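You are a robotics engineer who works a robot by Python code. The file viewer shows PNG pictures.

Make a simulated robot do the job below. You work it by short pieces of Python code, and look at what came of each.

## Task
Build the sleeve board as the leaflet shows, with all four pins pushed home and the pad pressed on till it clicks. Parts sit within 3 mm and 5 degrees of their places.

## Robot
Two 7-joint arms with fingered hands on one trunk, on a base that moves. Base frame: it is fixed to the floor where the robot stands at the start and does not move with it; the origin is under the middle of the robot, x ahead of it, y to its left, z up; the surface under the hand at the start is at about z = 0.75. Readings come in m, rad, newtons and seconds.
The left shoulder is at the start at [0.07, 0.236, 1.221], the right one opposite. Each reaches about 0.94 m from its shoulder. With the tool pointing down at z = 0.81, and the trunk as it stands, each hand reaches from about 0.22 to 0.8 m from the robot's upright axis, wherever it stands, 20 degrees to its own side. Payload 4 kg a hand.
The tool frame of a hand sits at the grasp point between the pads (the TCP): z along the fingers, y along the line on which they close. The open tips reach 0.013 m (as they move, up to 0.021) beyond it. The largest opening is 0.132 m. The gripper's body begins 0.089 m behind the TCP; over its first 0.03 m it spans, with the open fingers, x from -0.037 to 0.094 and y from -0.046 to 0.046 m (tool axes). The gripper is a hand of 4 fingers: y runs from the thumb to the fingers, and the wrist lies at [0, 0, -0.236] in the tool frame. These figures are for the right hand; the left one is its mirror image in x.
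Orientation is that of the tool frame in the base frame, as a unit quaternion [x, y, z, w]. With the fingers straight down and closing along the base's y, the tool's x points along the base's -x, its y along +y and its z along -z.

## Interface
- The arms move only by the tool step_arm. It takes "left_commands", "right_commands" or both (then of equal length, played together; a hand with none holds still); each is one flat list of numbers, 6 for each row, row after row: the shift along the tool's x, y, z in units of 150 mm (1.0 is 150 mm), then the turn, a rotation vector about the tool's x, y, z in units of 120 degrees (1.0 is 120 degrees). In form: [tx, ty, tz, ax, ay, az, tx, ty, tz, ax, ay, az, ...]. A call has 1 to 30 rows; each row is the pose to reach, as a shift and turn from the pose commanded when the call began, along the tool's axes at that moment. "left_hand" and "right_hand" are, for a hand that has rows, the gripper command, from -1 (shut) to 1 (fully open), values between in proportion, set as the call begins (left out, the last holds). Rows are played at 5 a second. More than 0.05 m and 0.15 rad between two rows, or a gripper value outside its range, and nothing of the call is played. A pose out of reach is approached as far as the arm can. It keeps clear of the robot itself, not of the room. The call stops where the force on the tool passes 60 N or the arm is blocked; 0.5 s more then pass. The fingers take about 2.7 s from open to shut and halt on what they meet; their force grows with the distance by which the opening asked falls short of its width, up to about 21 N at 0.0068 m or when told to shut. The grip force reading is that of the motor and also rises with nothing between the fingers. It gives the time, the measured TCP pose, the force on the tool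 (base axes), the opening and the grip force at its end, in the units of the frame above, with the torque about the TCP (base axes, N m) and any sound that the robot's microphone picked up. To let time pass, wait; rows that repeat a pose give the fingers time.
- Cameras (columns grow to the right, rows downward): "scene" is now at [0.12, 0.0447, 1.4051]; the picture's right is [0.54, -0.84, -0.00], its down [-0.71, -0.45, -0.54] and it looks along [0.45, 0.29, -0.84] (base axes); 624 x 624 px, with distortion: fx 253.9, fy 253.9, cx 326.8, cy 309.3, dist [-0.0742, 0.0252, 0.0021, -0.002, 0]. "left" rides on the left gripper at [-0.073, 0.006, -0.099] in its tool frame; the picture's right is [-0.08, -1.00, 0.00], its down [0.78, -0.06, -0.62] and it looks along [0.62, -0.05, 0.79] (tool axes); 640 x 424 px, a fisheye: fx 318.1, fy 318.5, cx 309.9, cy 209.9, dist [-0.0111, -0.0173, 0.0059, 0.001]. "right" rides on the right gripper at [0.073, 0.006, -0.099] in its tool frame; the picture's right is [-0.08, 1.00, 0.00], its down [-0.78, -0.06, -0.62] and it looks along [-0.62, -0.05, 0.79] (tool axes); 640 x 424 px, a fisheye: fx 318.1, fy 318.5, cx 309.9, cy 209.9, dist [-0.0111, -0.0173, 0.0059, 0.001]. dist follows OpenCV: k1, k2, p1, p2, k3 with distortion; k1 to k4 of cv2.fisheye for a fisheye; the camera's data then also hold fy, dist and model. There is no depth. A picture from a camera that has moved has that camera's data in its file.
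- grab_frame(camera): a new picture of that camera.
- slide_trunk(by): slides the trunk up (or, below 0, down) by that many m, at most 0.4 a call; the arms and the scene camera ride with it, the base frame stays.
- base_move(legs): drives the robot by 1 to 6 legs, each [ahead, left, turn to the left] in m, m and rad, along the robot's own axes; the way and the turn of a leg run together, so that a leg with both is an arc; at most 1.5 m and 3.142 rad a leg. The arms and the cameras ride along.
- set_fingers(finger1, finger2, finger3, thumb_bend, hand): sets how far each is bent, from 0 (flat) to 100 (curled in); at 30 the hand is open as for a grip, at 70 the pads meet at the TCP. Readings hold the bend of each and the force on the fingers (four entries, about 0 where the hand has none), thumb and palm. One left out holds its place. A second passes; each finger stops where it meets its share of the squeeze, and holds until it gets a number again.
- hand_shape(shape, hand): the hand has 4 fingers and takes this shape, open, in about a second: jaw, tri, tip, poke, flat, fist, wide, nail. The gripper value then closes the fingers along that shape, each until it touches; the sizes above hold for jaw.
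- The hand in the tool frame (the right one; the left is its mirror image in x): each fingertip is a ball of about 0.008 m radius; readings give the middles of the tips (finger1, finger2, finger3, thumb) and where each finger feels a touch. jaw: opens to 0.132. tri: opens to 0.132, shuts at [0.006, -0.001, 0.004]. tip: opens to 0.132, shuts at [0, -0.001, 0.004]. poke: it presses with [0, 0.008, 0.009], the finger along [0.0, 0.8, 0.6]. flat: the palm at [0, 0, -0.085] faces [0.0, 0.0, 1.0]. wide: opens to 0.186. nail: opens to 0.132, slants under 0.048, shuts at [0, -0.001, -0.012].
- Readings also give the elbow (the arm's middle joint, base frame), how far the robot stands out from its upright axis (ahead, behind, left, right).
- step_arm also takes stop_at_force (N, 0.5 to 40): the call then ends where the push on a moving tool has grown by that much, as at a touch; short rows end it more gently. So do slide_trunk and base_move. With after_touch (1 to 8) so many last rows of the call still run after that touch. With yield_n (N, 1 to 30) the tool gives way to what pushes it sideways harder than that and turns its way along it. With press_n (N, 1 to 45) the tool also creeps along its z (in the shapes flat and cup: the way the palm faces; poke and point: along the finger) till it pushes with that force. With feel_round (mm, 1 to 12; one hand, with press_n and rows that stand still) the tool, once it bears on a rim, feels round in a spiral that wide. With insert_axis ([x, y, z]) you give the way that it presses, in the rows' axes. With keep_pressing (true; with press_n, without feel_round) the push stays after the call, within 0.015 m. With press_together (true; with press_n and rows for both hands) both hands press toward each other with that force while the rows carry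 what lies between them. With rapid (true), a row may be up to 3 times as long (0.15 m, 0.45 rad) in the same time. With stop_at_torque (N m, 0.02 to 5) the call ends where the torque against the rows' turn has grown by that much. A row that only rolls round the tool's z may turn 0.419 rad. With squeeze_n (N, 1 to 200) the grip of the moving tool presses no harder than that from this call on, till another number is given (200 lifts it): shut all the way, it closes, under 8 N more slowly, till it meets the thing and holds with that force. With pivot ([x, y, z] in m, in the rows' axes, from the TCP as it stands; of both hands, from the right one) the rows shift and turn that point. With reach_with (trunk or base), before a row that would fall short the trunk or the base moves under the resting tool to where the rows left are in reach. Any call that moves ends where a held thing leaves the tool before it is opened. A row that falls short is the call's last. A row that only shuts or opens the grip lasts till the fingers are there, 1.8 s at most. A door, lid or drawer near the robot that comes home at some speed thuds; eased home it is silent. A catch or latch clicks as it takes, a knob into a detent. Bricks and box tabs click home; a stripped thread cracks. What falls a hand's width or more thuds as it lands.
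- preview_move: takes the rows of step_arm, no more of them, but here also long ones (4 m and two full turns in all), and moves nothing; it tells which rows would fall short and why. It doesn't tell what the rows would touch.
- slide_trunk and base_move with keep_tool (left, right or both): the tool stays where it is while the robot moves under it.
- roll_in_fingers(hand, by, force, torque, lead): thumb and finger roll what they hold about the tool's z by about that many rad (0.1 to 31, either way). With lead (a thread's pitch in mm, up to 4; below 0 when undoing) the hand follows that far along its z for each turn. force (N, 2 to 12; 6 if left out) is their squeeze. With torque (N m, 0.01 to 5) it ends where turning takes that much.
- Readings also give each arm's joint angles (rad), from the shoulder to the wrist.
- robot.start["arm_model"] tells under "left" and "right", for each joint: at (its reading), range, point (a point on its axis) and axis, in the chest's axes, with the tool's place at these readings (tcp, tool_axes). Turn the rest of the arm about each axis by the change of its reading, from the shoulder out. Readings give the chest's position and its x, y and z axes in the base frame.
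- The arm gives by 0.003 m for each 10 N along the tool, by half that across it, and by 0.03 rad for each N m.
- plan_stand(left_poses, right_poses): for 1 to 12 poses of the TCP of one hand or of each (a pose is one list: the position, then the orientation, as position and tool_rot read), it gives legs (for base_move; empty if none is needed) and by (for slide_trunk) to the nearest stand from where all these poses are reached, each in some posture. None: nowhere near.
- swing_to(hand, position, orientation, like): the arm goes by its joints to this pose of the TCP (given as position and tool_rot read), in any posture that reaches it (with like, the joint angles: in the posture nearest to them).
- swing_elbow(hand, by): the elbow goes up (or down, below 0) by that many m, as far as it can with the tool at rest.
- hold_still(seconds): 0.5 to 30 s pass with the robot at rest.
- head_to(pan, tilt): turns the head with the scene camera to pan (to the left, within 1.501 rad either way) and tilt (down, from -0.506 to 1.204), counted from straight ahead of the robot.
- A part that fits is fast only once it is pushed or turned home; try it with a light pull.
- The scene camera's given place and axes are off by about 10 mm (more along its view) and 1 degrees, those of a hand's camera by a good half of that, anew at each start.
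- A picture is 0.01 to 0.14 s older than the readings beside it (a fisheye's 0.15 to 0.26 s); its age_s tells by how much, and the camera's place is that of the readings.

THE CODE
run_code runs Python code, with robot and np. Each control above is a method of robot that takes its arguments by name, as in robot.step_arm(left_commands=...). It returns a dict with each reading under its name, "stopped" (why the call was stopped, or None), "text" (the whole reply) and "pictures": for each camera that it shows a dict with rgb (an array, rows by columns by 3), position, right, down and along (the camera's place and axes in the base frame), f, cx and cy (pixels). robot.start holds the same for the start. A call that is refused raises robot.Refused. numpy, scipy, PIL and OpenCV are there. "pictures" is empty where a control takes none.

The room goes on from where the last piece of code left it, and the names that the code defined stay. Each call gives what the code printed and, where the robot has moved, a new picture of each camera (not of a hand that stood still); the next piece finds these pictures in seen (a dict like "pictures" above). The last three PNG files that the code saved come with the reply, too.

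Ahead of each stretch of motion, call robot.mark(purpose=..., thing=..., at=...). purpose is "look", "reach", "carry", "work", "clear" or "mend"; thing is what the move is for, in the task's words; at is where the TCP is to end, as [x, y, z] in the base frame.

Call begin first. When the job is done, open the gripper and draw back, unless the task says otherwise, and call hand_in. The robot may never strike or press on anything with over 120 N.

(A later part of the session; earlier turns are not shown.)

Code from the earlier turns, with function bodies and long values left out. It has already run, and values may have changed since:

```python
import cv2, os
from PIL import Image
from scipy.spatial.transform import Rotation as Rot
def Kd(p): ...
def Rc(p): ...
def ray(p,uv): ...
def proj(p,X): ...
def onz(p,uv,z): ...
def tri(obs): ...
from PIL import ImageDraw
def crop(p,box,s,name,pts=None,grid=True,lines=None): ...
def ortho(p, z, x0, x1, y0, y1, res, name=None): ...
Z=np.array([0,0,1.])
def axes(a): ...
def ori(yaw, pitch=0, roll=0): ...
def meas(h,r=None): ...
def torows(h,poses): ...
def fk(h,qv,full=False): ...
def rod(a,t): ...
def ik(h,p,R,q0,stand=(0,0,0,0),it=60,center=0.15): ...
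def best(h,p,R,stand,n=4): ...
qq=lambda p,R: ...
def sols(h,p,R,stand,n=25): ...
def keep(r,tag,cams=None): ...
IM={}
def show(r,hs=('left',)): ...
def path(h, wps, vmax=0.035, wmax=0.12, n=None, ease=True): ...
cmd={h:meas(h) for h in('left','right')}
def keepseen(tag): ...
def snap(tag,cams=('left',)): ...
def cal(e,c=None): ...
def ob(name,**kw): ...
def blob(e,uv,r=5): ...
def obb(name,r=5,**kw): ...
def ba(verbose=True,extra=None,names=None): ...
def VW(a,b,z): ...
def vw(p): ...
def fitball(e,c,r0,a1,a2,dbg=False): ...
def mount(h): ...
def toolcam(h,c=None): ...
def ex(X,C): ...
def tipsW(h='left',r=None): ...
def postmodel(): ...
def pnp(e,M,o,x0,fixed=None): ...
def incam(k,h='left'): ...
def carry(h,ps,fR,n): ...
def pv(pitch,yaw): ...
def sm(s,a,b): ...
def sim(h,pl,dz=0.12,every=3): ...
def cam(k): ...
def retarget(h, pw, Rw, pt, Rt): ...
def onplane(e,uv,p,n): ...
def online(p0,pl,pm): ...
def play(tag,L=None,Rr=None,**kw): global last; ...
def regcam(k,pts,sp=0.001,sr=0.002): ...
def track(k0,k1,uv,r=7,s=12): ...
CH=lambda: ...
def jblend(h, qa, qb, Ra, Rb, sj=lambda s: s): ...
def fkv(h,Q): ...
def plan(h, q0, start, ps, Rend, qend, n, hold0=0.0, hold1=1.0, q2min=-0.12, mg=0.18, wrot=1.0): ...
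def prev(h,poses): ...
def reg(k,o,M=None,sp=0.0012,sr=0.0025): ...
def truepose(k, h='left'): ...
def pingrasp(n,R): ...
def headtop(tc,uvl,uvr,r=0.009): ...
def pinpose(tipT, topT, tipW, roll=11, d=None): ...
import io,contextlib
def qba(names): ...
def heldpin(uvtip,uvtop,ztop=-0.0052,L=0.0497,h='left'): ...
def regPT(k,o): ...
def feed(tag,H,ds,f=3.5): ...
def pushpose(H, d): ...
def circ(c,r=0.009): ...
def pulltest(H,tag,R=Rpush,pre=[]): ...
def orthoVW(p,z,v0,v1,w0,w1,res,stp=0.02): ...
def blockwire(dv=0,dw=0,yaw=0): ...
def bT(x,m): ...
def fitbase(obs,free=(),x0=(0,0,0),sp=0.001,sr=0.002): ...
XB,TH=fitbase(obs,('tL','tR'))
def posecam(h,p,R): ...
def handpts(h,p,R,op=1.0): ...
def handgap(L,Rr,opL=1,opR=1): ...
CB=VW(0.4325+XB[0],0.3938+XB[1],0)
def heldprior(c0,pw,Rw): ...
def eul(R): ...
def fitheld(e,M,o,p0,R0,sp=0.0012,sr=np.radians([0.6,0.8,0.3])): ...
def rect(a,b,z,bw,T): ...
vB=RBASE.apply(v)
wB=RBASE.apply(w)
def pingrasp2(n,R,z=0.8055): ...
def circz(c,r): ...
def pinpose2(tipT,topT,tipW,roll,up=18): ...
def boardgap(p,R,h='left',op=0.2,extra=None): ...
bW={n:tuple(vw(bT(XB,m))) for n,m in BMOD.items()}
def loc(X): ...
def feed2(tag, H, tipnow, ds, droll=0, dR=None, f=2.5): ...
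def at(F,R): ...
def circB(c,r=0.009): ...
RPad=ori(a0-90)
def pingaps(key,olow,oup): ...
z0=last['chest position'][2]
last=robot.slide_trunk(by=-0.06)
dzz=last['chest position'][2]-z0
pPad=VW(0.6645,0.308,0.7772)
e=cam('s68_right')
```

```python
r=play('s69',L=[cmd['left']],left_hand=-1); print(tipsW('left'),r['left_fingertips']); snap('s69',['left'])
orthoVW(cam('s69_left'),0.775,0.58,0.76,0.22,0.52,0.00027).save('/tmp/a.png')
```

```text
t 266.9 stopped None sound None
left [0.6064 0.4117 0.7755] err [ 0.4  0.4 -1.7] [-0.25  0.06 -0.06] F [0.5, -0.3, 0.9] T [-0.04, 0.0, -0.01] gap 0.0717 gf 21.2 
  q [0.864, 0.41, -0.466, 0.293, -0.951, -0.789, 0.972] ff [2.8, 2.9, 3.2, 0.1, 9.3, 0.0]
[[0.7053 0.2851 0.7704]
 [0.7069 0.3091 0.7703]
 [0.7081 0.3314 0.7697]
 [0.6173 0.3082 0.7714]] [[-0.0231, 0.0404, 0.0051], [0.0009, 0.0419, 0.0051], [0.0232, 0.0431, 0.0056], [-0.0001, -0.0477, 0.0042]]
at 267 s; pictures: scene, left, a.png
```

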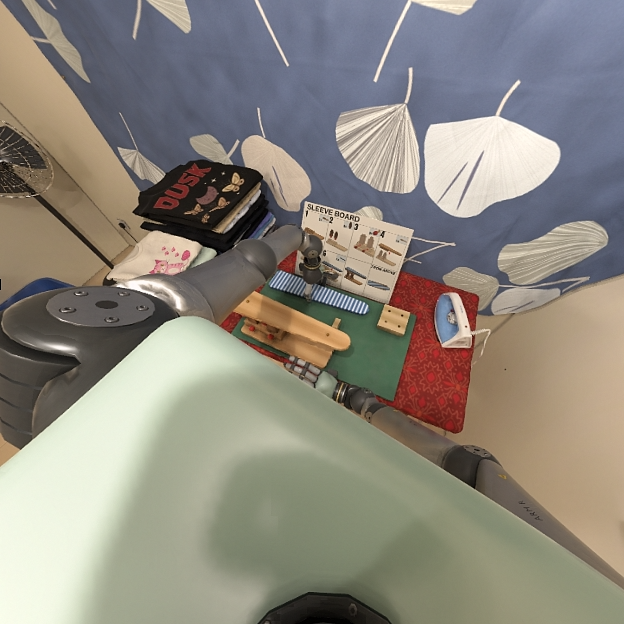

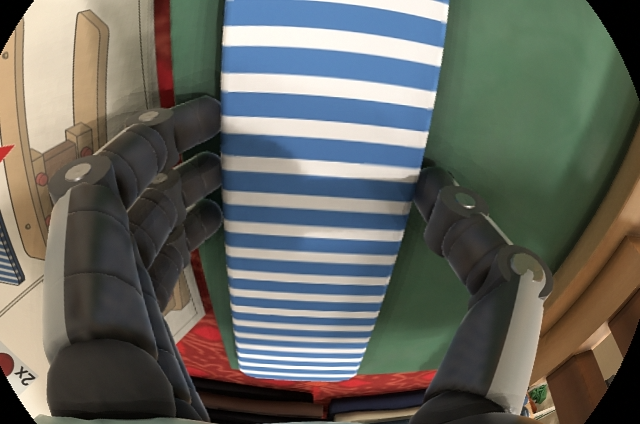

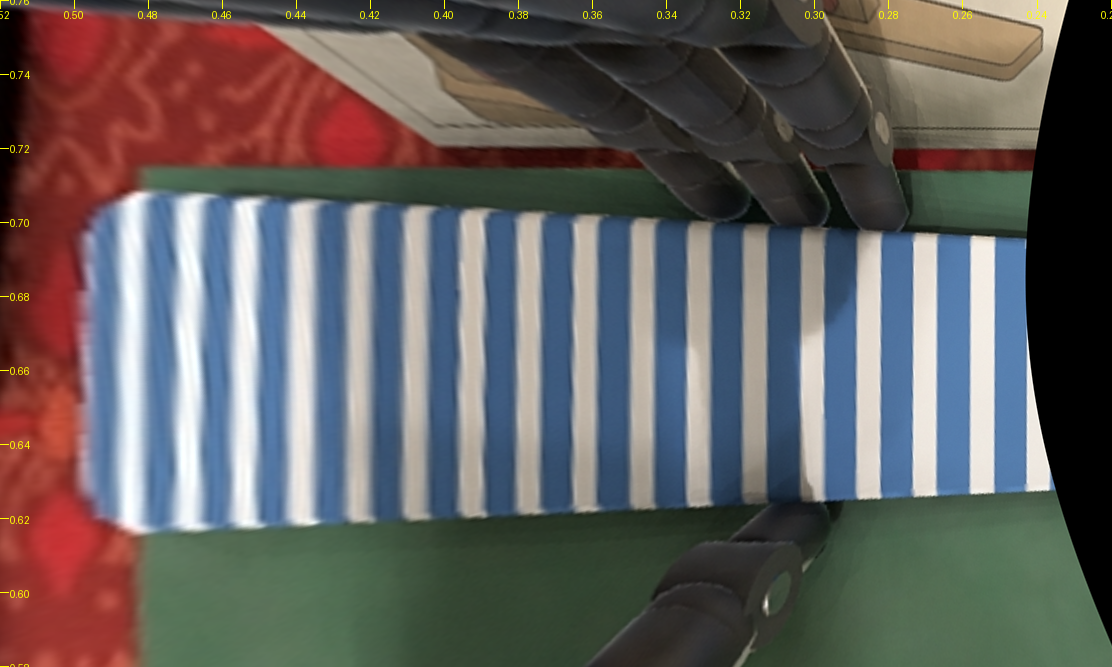

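```python
robot.mark(purpose='carry',thing='pad',at=[float(x) for x in VW(0.436,0.31,0.947)])
z0=last['chest position'][2]; last=robot.slide_trunk(by=0.06); dzz=last['chest position'][2]-z0; print(dzz,last['stopped'])
for h in cmd: cmd[h]=(cmd[h][0]+dzz*Z,cmd[h][1])
show(last,['left','right']); snap('s70',['left','right'])
A=IM['s69_left']['rgb'].astype(float); B=IM['s70_left']['rgb'].astype(float)
def stripes(im,u=320):
    c=im[:385,u-4:u+5,0].mean(1); b=im[:385,u-4:u+5,2].mean(1); x=c/b; x=x-0.7
    return np.round([i+x[i]/(x[i]-x[i+1]) for i in range(384) if x[i]*x[i+1]<0],1)
print(stripes(A,310)); print(stripes(B,310))
```

```text
0.0605 None
t 268.2 stopped None sound None
left [0.6053 0.4123 0.8364] err [-0.7  1.  -1.3] [-0.41  0.05 -0.06] F [0.3, -0.2, -1.1] T [-0.01, 0.0, 0.0] gap 0.0698 gf 20.8 
  q [0.873, 0.408, -0.485, 0.279, -0.953, -0.771, 0.977] ff [6.8, 7.3, 7.5, 0.0, 21.6, 0.1]
right [0.2744 0.2752 0.8707] err [-0.1  2.3  0.2] [0.05 0.19 0.  ] F [-0.1, -0.1, -0.5] T [-0.01, -0.01, -0.01] gap 0.1182 gf 0.0 
  q [0.506, -0.066, -1.916, 0.719, 0.243, 0.813, 0.689] ff [0.0, 0.0, 0.0, 0.0, 0.1, 0.1]
[  0.3  26.8  48.5  74.9  95.2 118.8 137.8 159.  175.4 194.4 209.4 224.7 237.7 250.8 262.3 273.6 283.5 292.7 301.5 309.3 317.2 323.6 330.7 336.1 342.4 347.
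 352.8 357.1 361.7 365.4 369.8 373.  376.9 379.3]
[  0.8  27.3  48.8  75.3  95.5 119.3 138.2 159.4 175.9 194.9 210.  225.2 238.2 251.4 262.8 274.2 283.7 293.4 302.  310.2 317.7 324.4 331.4 336.7 342.9 347.6
 353.4 357.5 362.4 366.3 370.2 373.6 377.6 380.5 381.3 382.5]
at 268 s; pictures: scene, right, left
```

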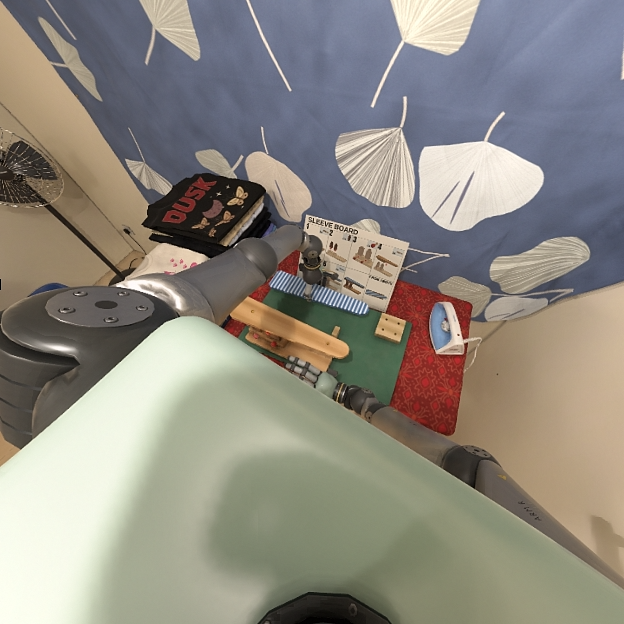

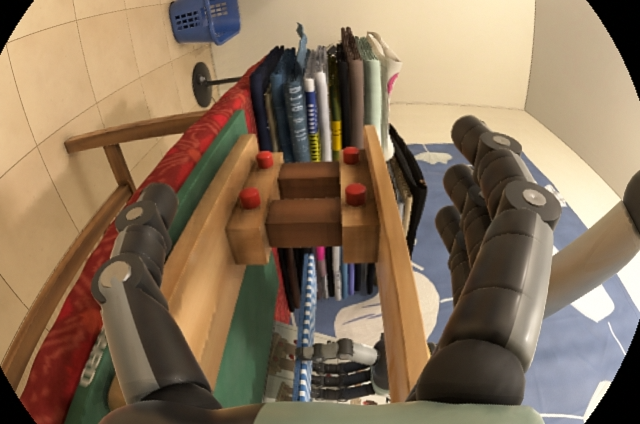

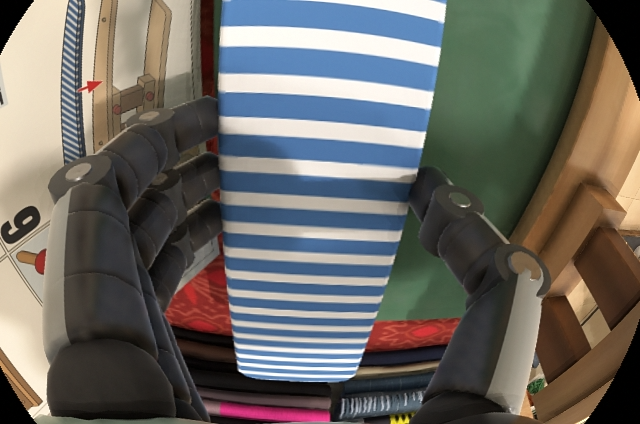

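```python
RH2=Rot.from_euler('z',-1.75,degrees=True)*RPad
pH2=CB-0.086*wB+0.0025*vB+0.960*Z; pPre=pH2+0.085*vB
p0=cmd['left'][0]
wps=[(p0+VW(-0.03,0,0.05),RPad),(pPre+VW(0.035,0,-0.015),RH2),(pPre,RH2)]
pl=path('left',wps,vmax=0.022)
if prev('left',pl+[(pH2+0.04*vB,RH2),(pH2,RH2),(pH2-0.016*Z,RH2)]):
    robot.mark(purpose='carry',thing='pad',at=[float(x) for x in pH2])
    r=play('s71',L=pl); snap('s71',['left','right','scene'])
    for c in['left','right']: Image.fromarray(IM['s71_'+c]['rgb']).resize((1280,848),Image.LANCZOS).save(f'/tmp/{c}.png')
```

```text
every row is in reach
t 270.9 stopped None sound None
left [0.4658 0.3872 0.959 ] err [-0.6  0.7 -1. ] [-0.1   0.24 -0.01] F [0.3, -0.3, -1.3] T [-0.01, -0.04, -0.02] gap 0.0697 gf 20.8 
  q [0.756, 1.03, -1.005, 1.621, -1.419, -0.393, 2.147] ff [6.7, 7.0, 7.3, 0.1, 20.9, 0.0]
at 271 s; pictures: scene, left, left.png, right.png
```

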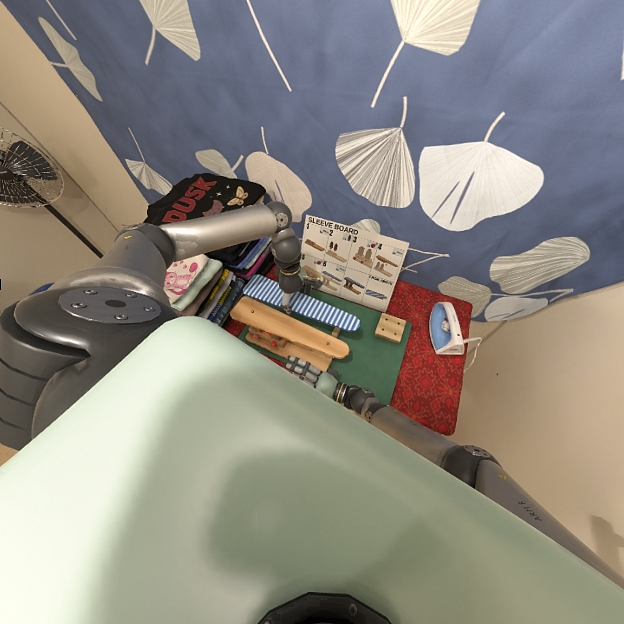

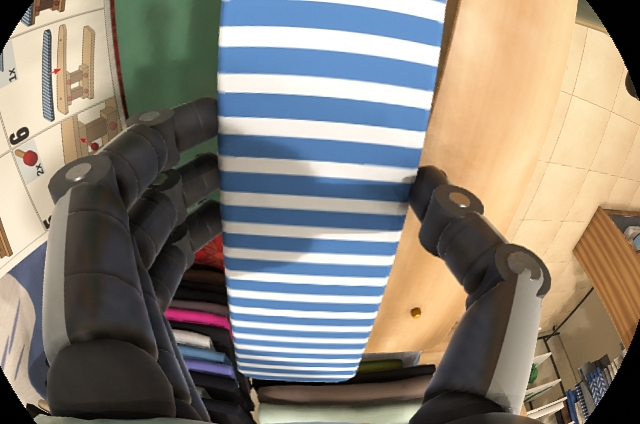

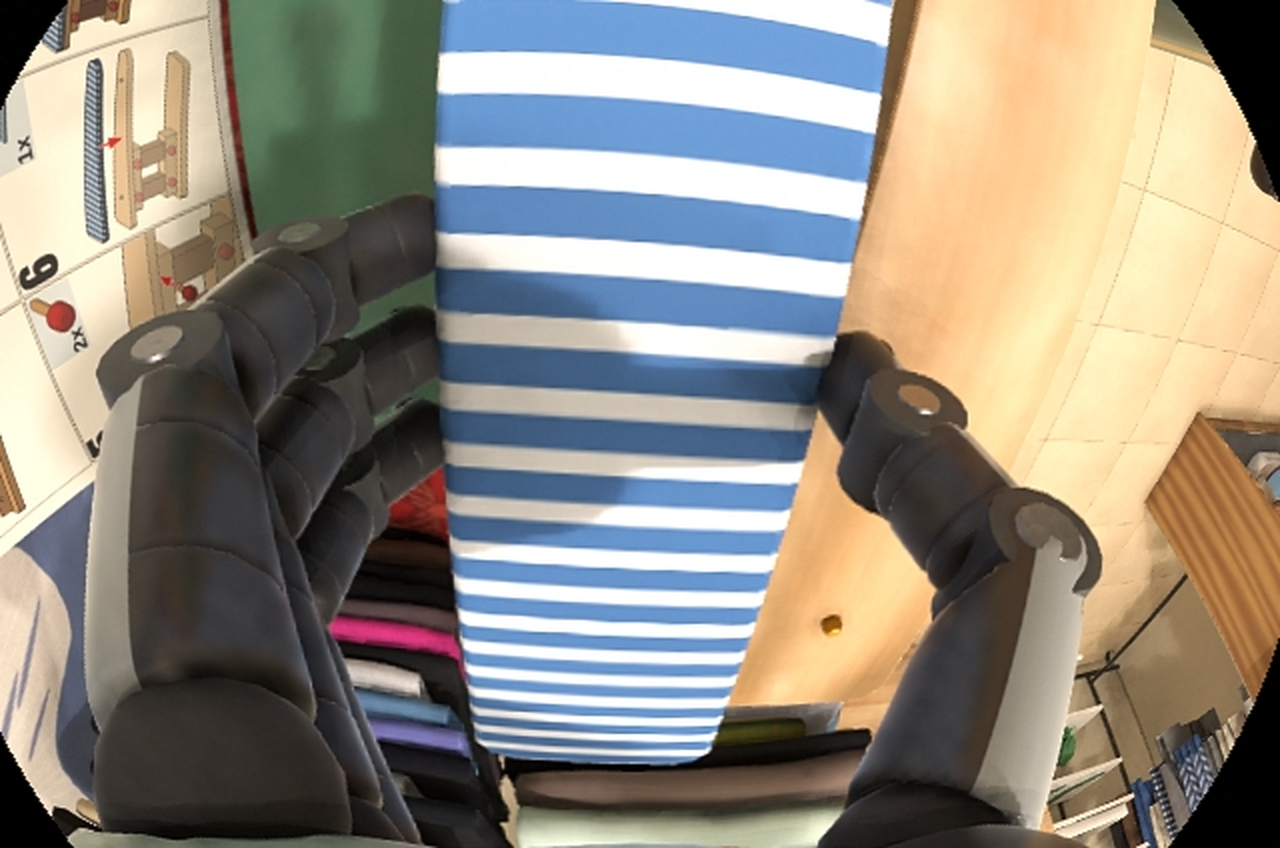

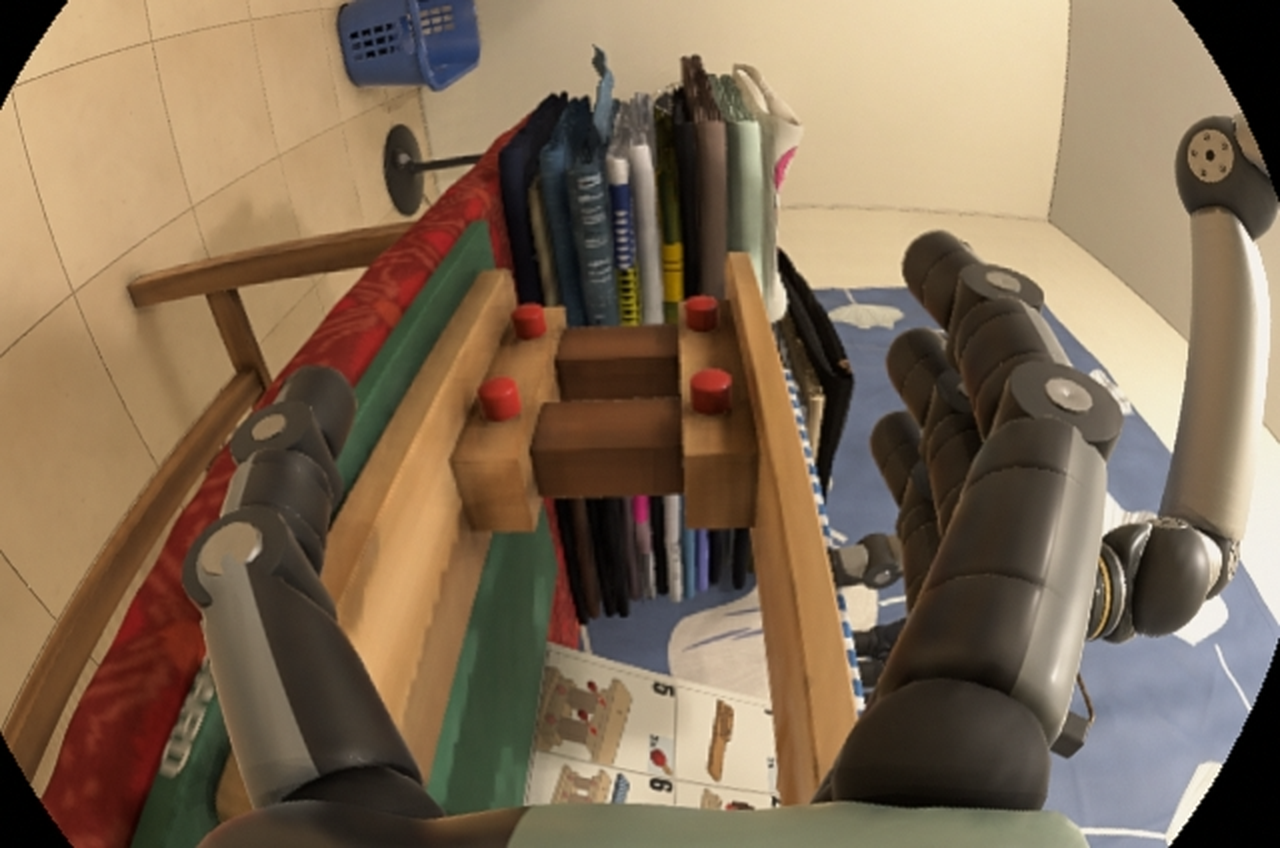

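```python
e=cam('s71_left')
orthoVW(e,0.930,0.375,0.50,0.22,0.52,0.00025).save('/tmp/a.png')
orthoVW(e,0.9585,0.46,0.585,0.22,0.52,0.00025).save('/tmp/b.png')
crop(cam('s71_scene'),(222,265,372,375),8,'/tmp/c.png')
```

```text
at 271 s; pictures: a.png, b.png, c.png
```

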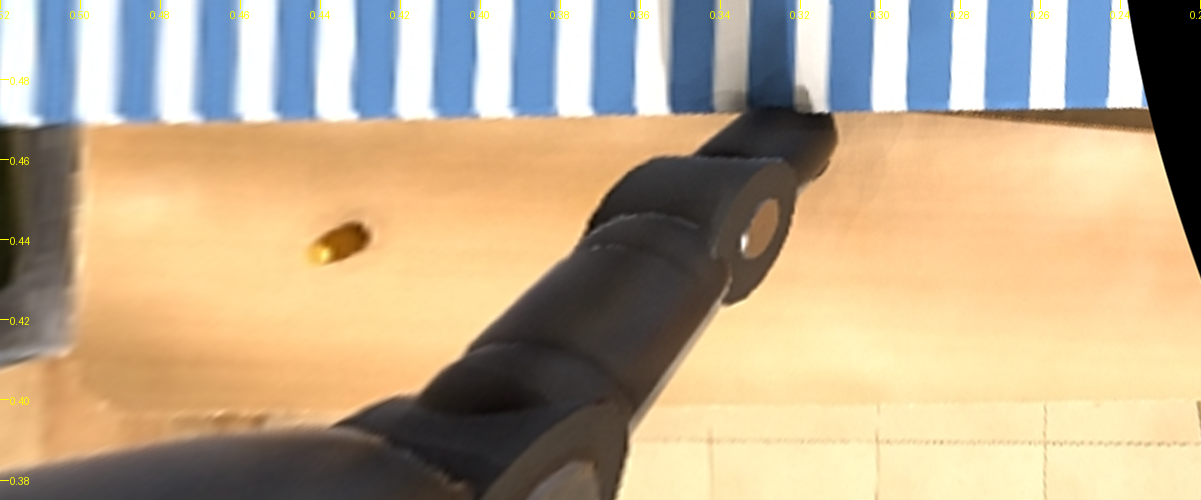

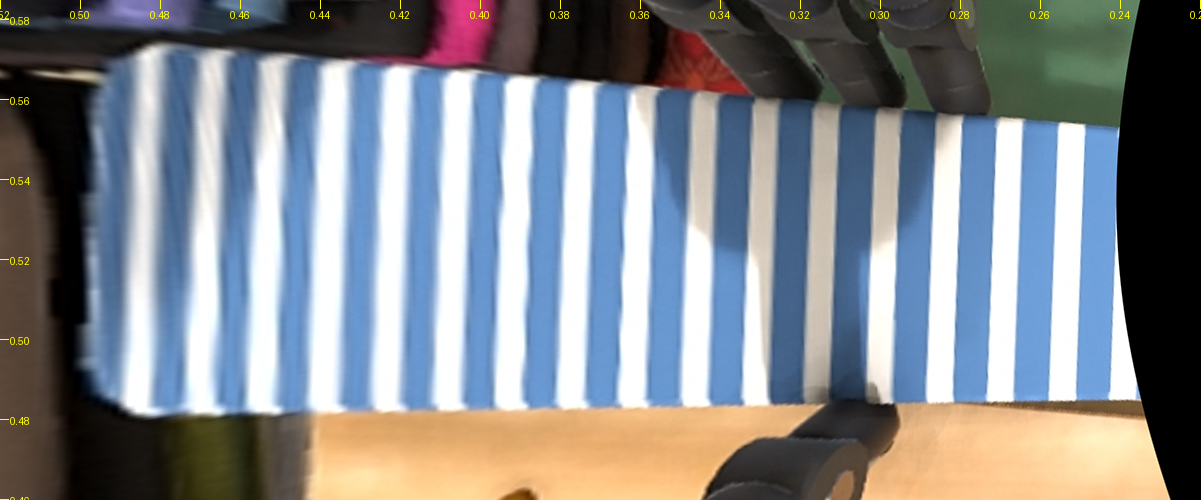

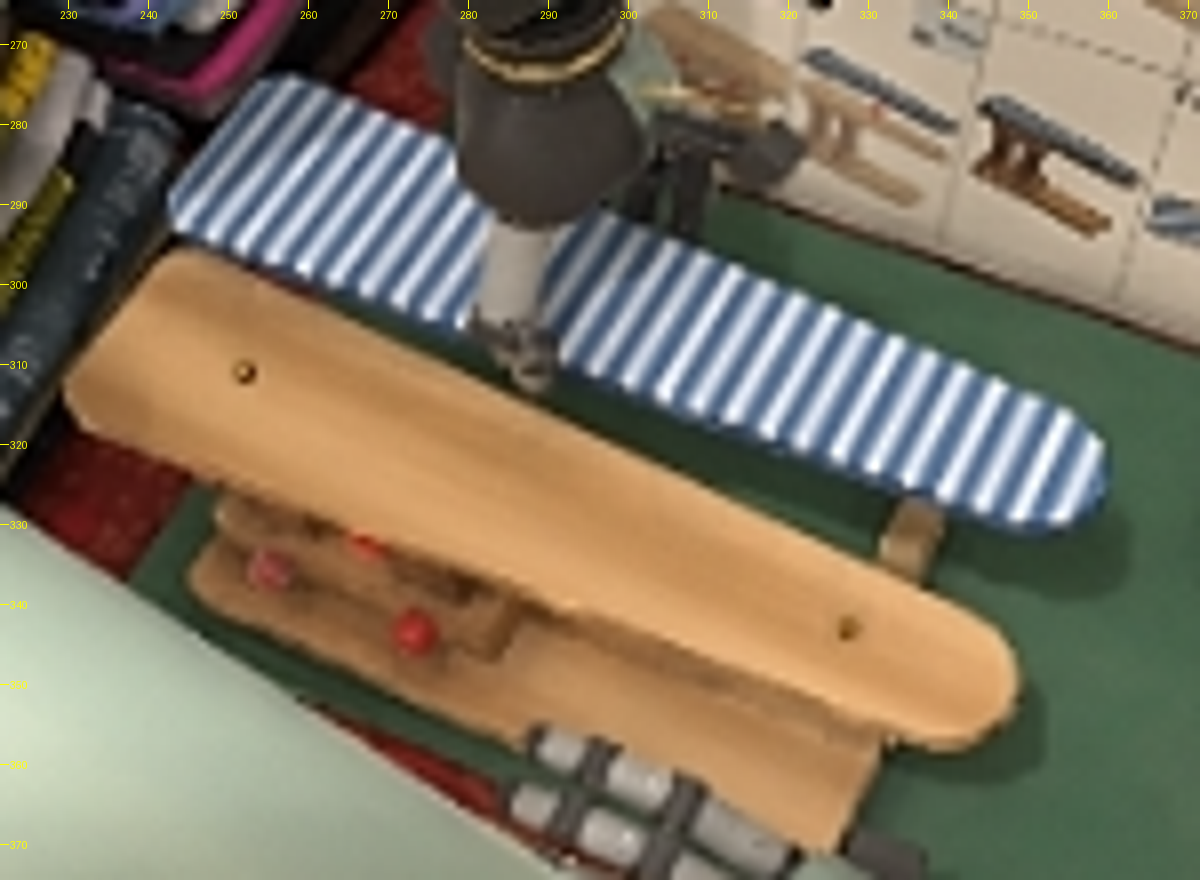

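```python
from scipy.ndimage import map_coordinates
def avgscene(n=6):
    ims=[robot.grab_frame(camera='scene')['pictures']['scene']['rgb'].astype(float) for _ in range(n)]; return np.mean(ims,0)
eS=dict(cam('s71_scene')); img=avgscene()
def orthoB(e,img,z,v0,v1,w0,w1,res):
    vs=np.arange(v1,v0,-res); ws=np.arange(w1,w0,-res); Wg,Vg=np.meshgrid(ws,vs)
    X=CB+Vg.ravel()[:,None]*vB+Wg.ravel()[:,None]*wB+z*Z; uv=proj(e,X).astype(np.float32)
    out=cv2.remap(img.astype(np.float32),uv[:,0].reshape(Vg.shape),uv[:,1].reshape(Vg.shape),cv2.INTER_CUBIC)
    im=Image.fromarray(np.clip(out,0,255).astype(np.uint8)); d=ImageDraw.Draw(im)
    for y in np.arange(np.ceil(w0/0.02)*0.02,w1,0.02):
        u=(w1-y)/res; d.line([(u,0),(u,8)],fill=(255,255,0)); d.text((u-10,9),'%.2f'%y,fill=(255,255,0))
    for x in np.arange(np.ceil(v0/0.02)*0.02,v1,0.02):
        y=(v1-x)/res; d.line([(0,y),(8,y)],fill=(255,255,0)); d.text((10,y-5),'%.2f'%x,fill=(255,255,0))
    return im
a=orthoB(eS,img,0.930,-0.06,0.06,-0.34,0.13,0.0004); b=orthoB(eS,img,0.9575,0.0255,0.1455,-0.34,0.13,0.0004)
im=Image.new('RGB',(a.width,a.height*2)); im.paste(b,(0,0)); im.paste(a,(0,a.height)); im.save('/tmp/a.png')
def prof(e,img,z,vc,ws,ch):
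    X=np.array([CB+(vc+dv)*vB+x*wB+z*Z for x in ws for dv in np.linspace(-0.004,0.004,5)]); uv=proj(e,X)
    return map_coordinates(img[...,ch],[uv[:,1],uv[:,0]],order=3).reshape(len(ws),5).mean(1)
ws=np.arange(-0.300,-0.332,-0.002)
print(np.round(ws*1000)); print('board R',np.round(prof(eS,img,0.93,0,ws,0))); print('pad   B',np.round(prof(eS,img,0.955,0.0855,ws,2))); print('pad   G',np.round(prof(eS,img,0.955,0.0855,ws,1)))
for uv in((252,310.9),(327.4,342.9)): print(loc(onz(eS,uv,0.933)-CB))
```

```text
[-300. -302. -304. -306. -308. -310. -312. -314. -316. -318. -320. -322. -324. -326. -328. -330. -332.]
board R [219. 219. 219. 219. 219. 221. 207. 158.  99.  67.  57.  55.  55.  57.  65.  74.  78.]
pad   B [173. 210. 245. 248. 210. 164. 148. 137.  98.  73.  73.  70.  68.  69.  71.  72.  73.]
pad   G [144. 189. 230. 232. 188. 136. 119. 114.  88.  77.  88.  91.  91.  93.  95.  96.  97.]
[  0.1  36.1 933. ]
[   0.2 -244.5  933. ]
at 271 s; pictures: a.png
```

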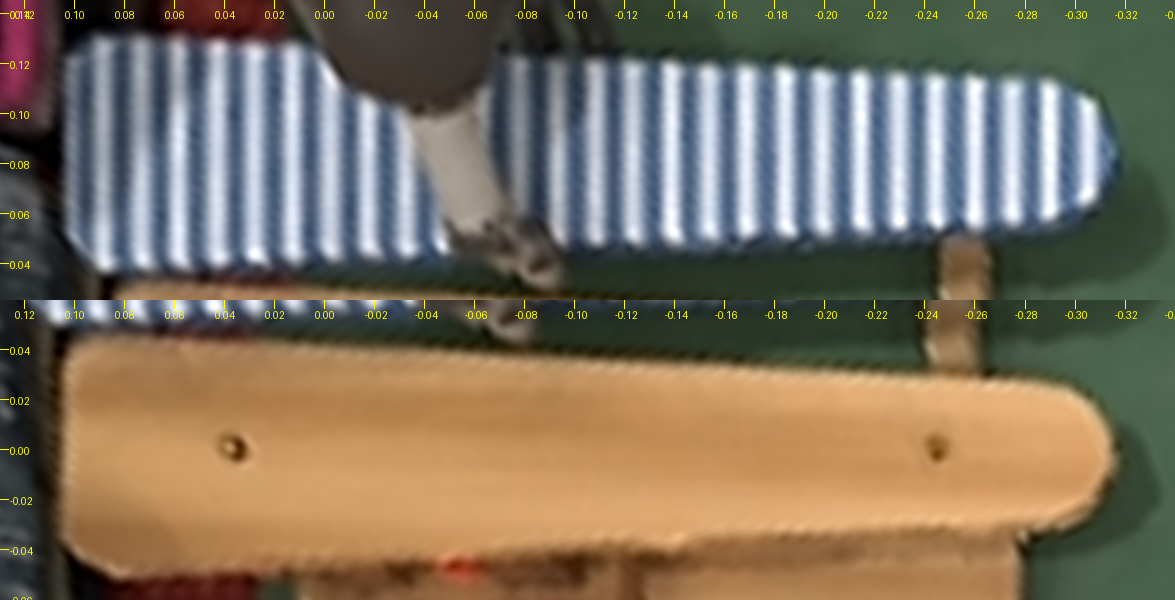

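```python
p0,R0=cmd['left']; pH2=p0-0.0855*vB+0.0012*wB-0.001*Z
robot.mark(purpose='carry',thing='pad',at=[float(x) for x in pH2])
r=play('s72',L=path('left',[(pH2,R0)],vmax=0.018)); snap('s72',['left','right','scene'])
img=avgscene(); eS=dict(cam('s72_scene'))
a=orthoB(eS,img,0.930,-0.07,0.06,-0.34,0.13,0.0004); b=orthoB(eS,img,0.9565,-0.07,0.06,-0.34,0.13,0.0004)
im=Image.new('RGB',(a.width,a.height*2)); im.paste(b,(0,0)); im.paste(a,(0,a.height)); im.save('/tmp/a.png')
crop(cam('s72_right'),(345,105,465,260),7,'/tmp/b.png'); crop(cam('s72_right'),(370,230,490,385),7,'/tmp/c.png')
```

```text
t 272.9 stopped None sound None
left [0.3808 0.3775 0.9591] err [-0.6  0.6  0.1] [-0.1   0.24 -0.01] F [-0.8, 0.2, -2.0] T [0.03, 0.03, 0.0] gap 0.0697 gf 21.0 
  q [0.696, 1.222, -1.129, 1.943, -1.29, -0.391, 2.3] ff [6.8, 7.1, 7.2, 0.0, 20.9, 0.1]
at 273 s; pictures: scene, left, a.png, b.png, c.png
```

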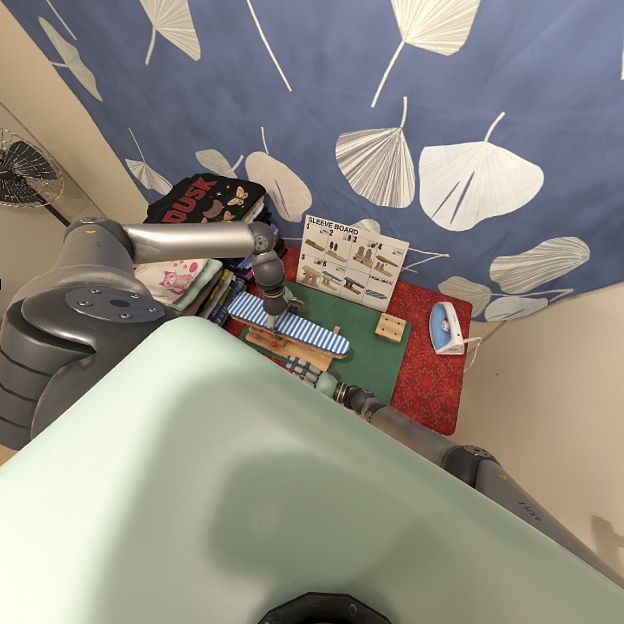

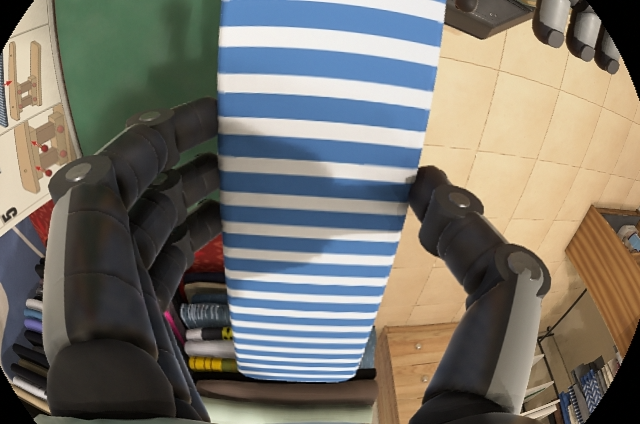

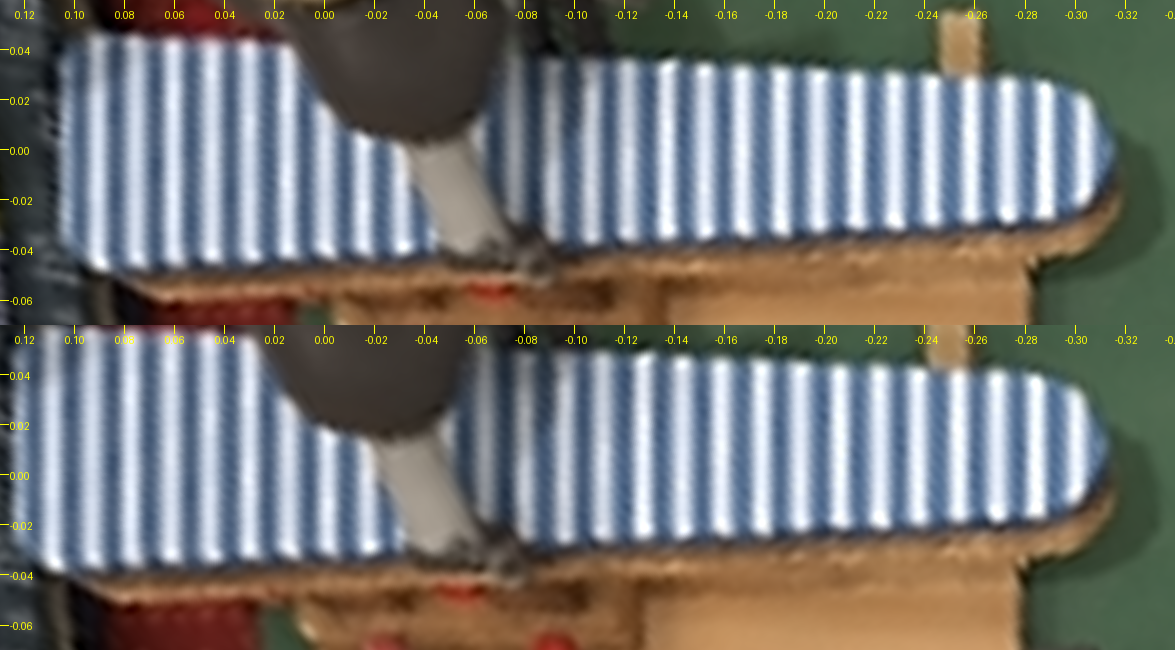

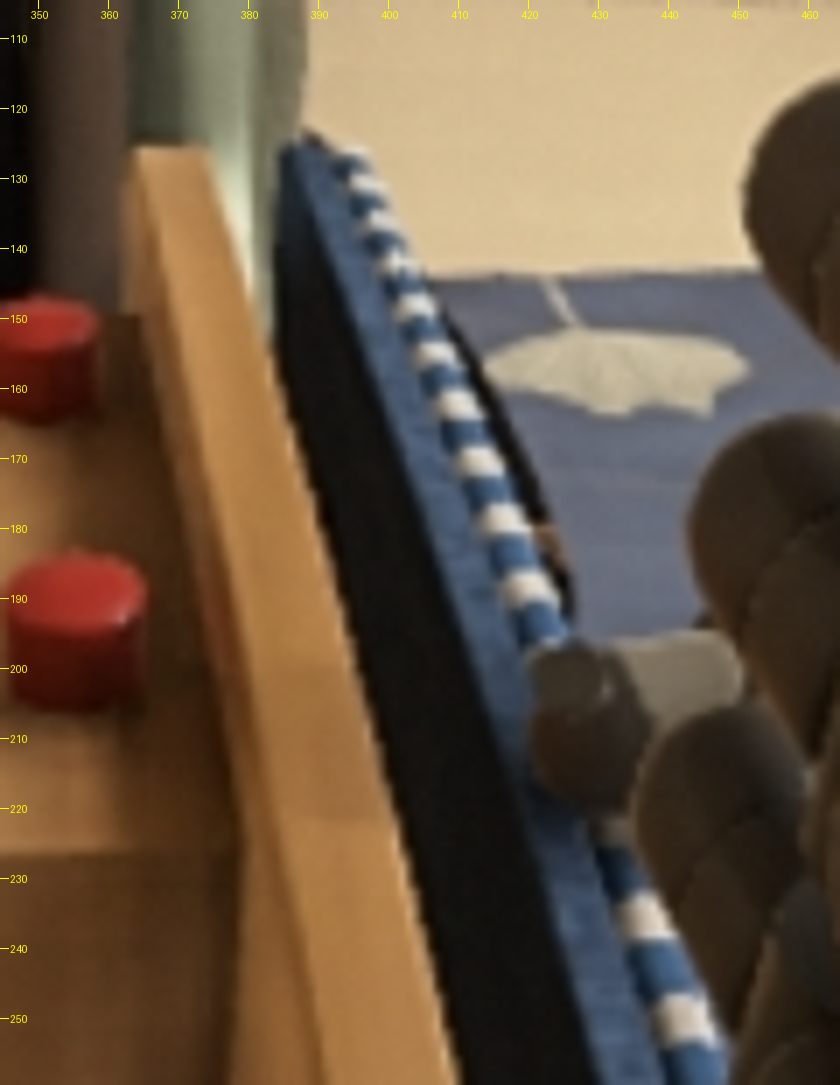

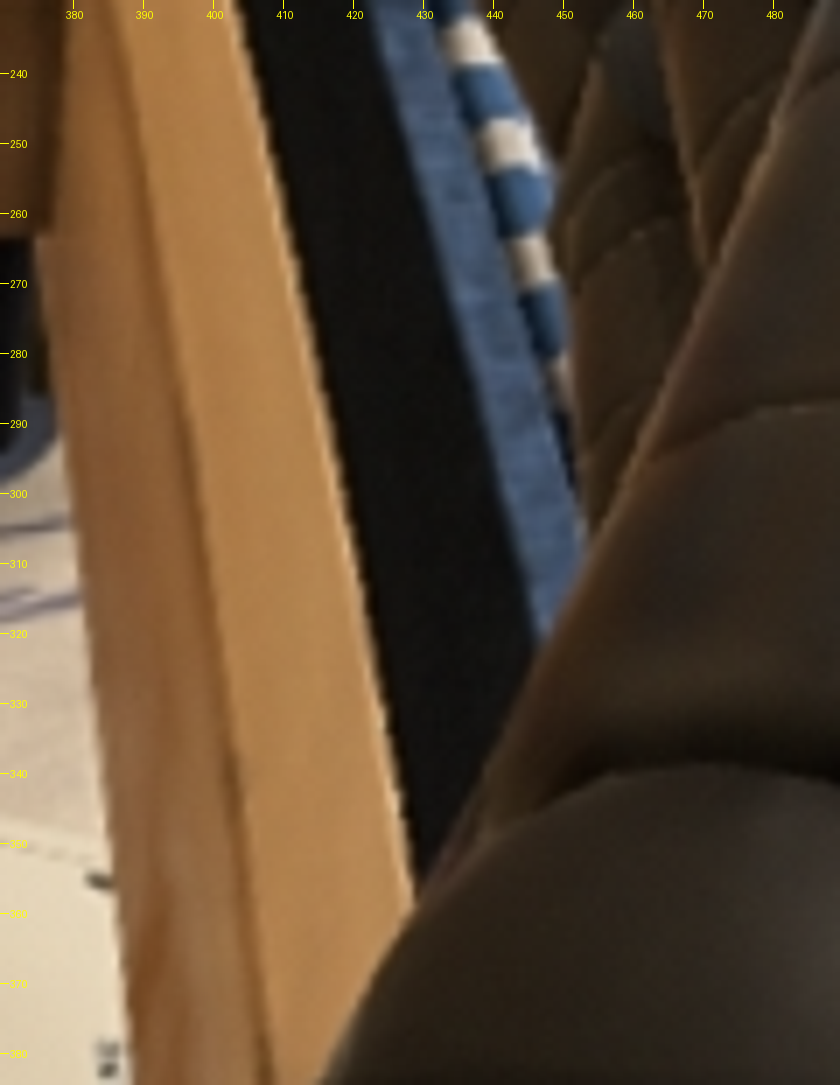

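```python
imR=np.mean([robot.grab_frame(camera='right')['pictures']['right']['rgb'].astype(float) for _ in range(4)],0)
with contextlib.redirect_stdout(io.StringIO()): e=reg('s72_right',dict(uFRb=(341.2,226.7),uBRb=(342,263.2),uFLb=(338.5,150.1),uFRt=(378.8,225.6),bFR=(258.3,228.6),bFL=(281.7,152.8)),bW,sp=0.003,sr=0.004)
e2=dict(e); e2['rgb']=imR.astype(np.uint8)
crop(e2,(358,112,408,150),22,'/tmp/a.png')
for uv in((366,125.4),(372,125.5),(388.5,123.3),(392,124)):
    d=ray(e,uv); print(uv,np.round(np.degrees(np.arctan2(d@vB,d@wB)),2))
# front side plane of the board
nF=-vB*np.cos(0.047)-wB*np.sin(0.047); pF=CB-0.0465*vB+0.09*wB
for row in(150,170,190,230,260,290,315):
    x=imR[row-1:row+2].mean(0); u=np.arange(372,450)
    R_=x[u,0]; B_=x[u,2]
    i=[k for k in range(len(u)-1) if R_[k]>85>=R_[k+1] and R_[k]-B_[k]>25][0]; u1=u[i]+(R_[i]-85)/(R_[i]-R_[i+1])
    j=[k for k in range(i+3,len(u)-1) if B_[k]<50<=B_[k+1]][0]; u2=u[j]+(50-B_[j])/(B_[j+1]-B_[j])
    print(row,round(u1,1),round(u2,1),loc(onplane(e,(u1,row),pF,nF)-CB),loc(onplane(e,(u2,row),pF,nF)-CB))
```

```text
(366, 125.4) 20.48
(372, 125.5) 20.52
(388.5, 123.3) 20.16
(392, 124) 20.29
150 383.6 394.5 [-43.5  25.7 932.7] [-43.5  25.3 944.5]
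170 387.9 401.8 [-41.5 -15.6 931. ] [-41.5 -16.1 944.6]
190 393.2 408.6 [-40.  -49.1 930.8] [-39.9 -49.7 944.6]
230 403.5 422.4 [ -37.5 -101.1  930.7] [ -37.5 -101.9  945.3]
260 410.4 430.4 [ -36.1 -131.5  930.6] [ -36.  -132.5  944.7]
290 417.0 438.5 [ -34.9 -157.1  930.7] [ -34.8 -158.3  944.7]
315 421.7 444.6 [ -34.  -175.8  930.6] [ -33.9 -177.3  944.7]
at 273 s; pictures: a.png
```

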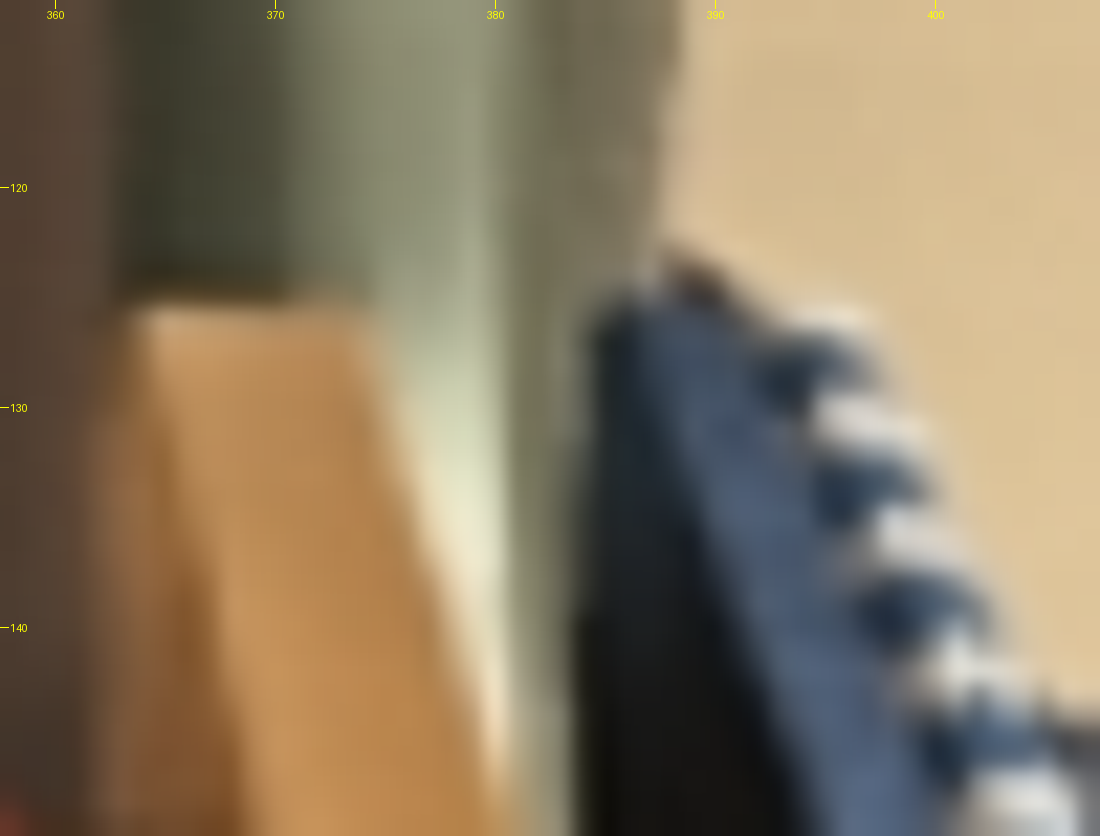

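```python
p0,R0=cmd['left']; pSeat=p0-0.014*Z
robot.mark(purpose='carry',thing='pad',at=[float(x) for x in pSeat])
r=play('s73',L=[(p0-d*Z,R0) for d in(0.003,0.006,0.008,0.010,0.012,0.014,0.0155)],stop_at_force=4); print('above seat',(cmd['left'][0]-pSeat)[2])
def padgap(tag):
    snap(tag,['right']); imR=np.mean([robot.grab_frame(camera='right')['pictures']['right']['rgb'].astype(float) for _ in range(3)],0)
    e2=dict(e); e2['rgb']=imR.astype(np.uint8); crop(e2,(345,110,455,350),4.5,'/tmp/a.png')
    for row in(140,150,170,190,240,260,290,315,340):
        x=imR[row-1:row+2].mean(0); u=np.arange(370,450); R_=x[u,0]; B_=x[u,2]
        try:
            i=[k for k in range(len(u)-1) if R_[k]>85>=R_[k+1] and R_[k]-B_[k]>15][0]; u1=u[i]+(R_[i]-85)/(R_[i]-R_[i+1])
            js=[k for k in range(i,i+20) if B_[k]<50<=B_[k+1]]
            u2=u[js[0]]+(50-B_[js[0]])/(B_[js[0]+1]-B_[js[0]]) if js else u1
            a,b=loc(onplane(e,(u1,row),pF,nF)-CB),loc(onplane(e,(u2,row),pF,nF)-CB); print(row,'w',a[1],'board top',a[2],'gap',round(b[2]-a[2],1))
        except Exception as x_: print(row,'-')
padgap('s73'); snap('s73',['left'])
```

```text
t 275.2 stopped stopped in row 7 (left hand): the force on the tool changed by as much as was asked; the commanded pose now lies on the row's line, as far along as the tool got sound None
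left [0.3813 0.3763 0.9454] err [-0.1 -0.6  0. ] [-0.02  0.32 -0.01] F [-0.3, -0.3, 0.3] T [0.01, -0.01, -0.01] gap 0.0691 gf 20.4 
  q [0.709, 1.21, -1.178, 1.913, -1.246, -0.4, 2.278] ff [6.8, 7.4, 7.6, 0.0, 21.7, 0.0]
   >> ['heard: snap', "stopped in row 7 (left hand): the force on the tool changed by as much as was asked; the commanded pose now lies on the row's line, as far along as the tool got"]
above seat 0.00040000000000006697
140 w 50.4 board top 932.0 gap 0.0
150 w 25.8 board top 931.8 gap 0.0
170 w -15.6 board top 931.7 gap 0.0
190 w -49.2 board top 931.4 gap 0.0
240 w -111.9 board top 930.5 gap 0.5
260 w -131.4 board top 930.4 gap 0.0
290 w -157.0 board top 930.2 gap 0.0
315 w -175.8 board top 929.8 gap 0.6
340 w -192.8 board top 929.7 gap 0.3
at 275 s; pictures: scene, left, a.png
```

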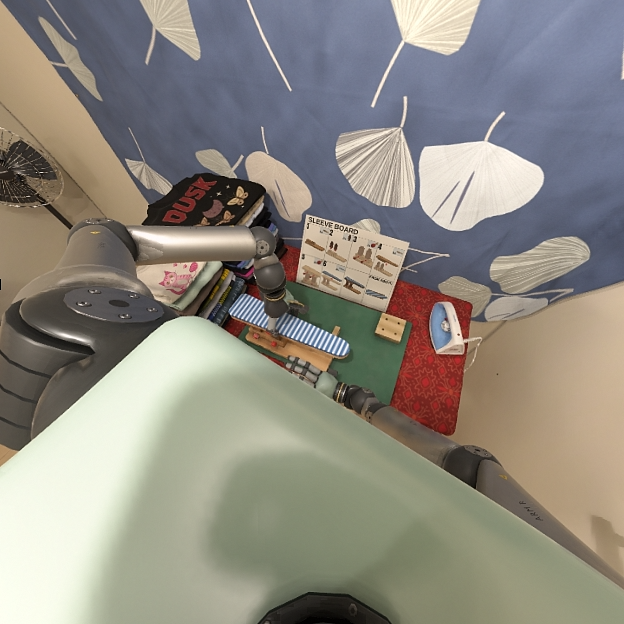

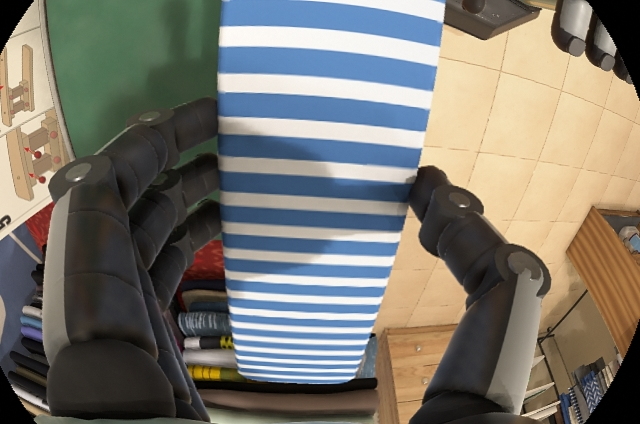

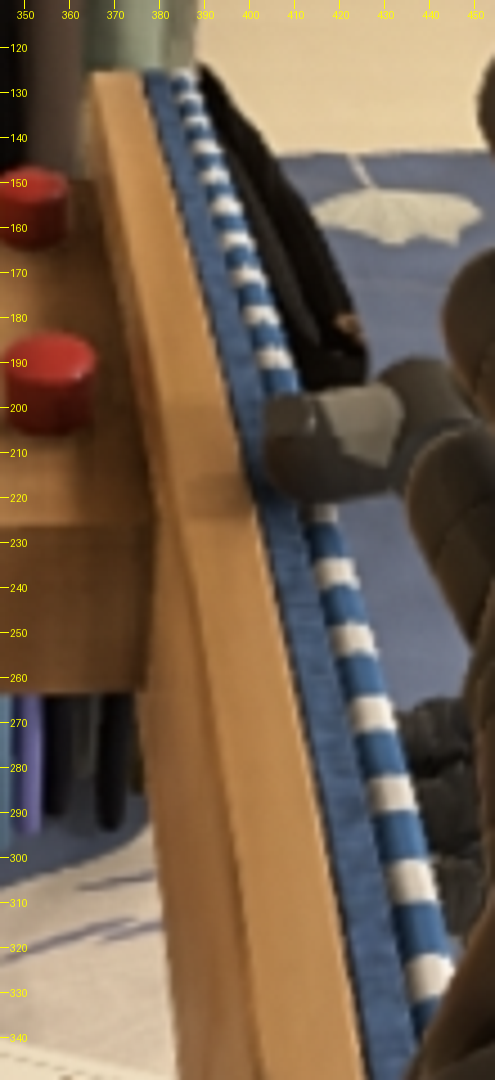

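```python
print([l for l in r['text'].split('\n') if 'heard' in l], {k:r[k] for k in r if 'sound' in k or 'heard' in k})
robot.mark(purpose='work',thing='pad',at=[float(x) for x in pSeat])
pBefore=cmd['left'][0].copy()
r=play('s74',L=[cmd['left']]*7,press_n=15)
padgap('s74'); snap('s74',['left'])
```

```text
['heard: snap'] {'heard': 'snap'}
t 276.8 stopped None sound None
left [0.3811 0.3756 0.9435] err [0. 0. 0.] [-0.16 -0.01 -0.17] F [-0.2, -1.9, 13.5] T [0.06, 0.04, 0.02] gap 0.0688 gf 20.5 
  q [0.705, 1.204, -1.178, 1.904, -1.241, -0.403, 2.272] ff [6.8, 7.4, 7.6, 0.1, 22.6, 0.1]
140 w 50.3 board top 934.3 gap 0.0
150 w 25.7 board top 933.6 gap 0.0
170 w -15.6 board top 931.8 gap 0.0
190 w -49.1 board top 930.6 gap 0.0
240 w -111.7 board top 928.5 gap 0.0
260 w -131.3 board top 927.9 gap 0.5
290 w -156.8 board top 927.3 gap 0.3
315 w -175.5 board top 926.5 gap 0.8
340 w -192.4 board top 926.0 gap 0.5
at 277 s; pictures: scene, a.png
```

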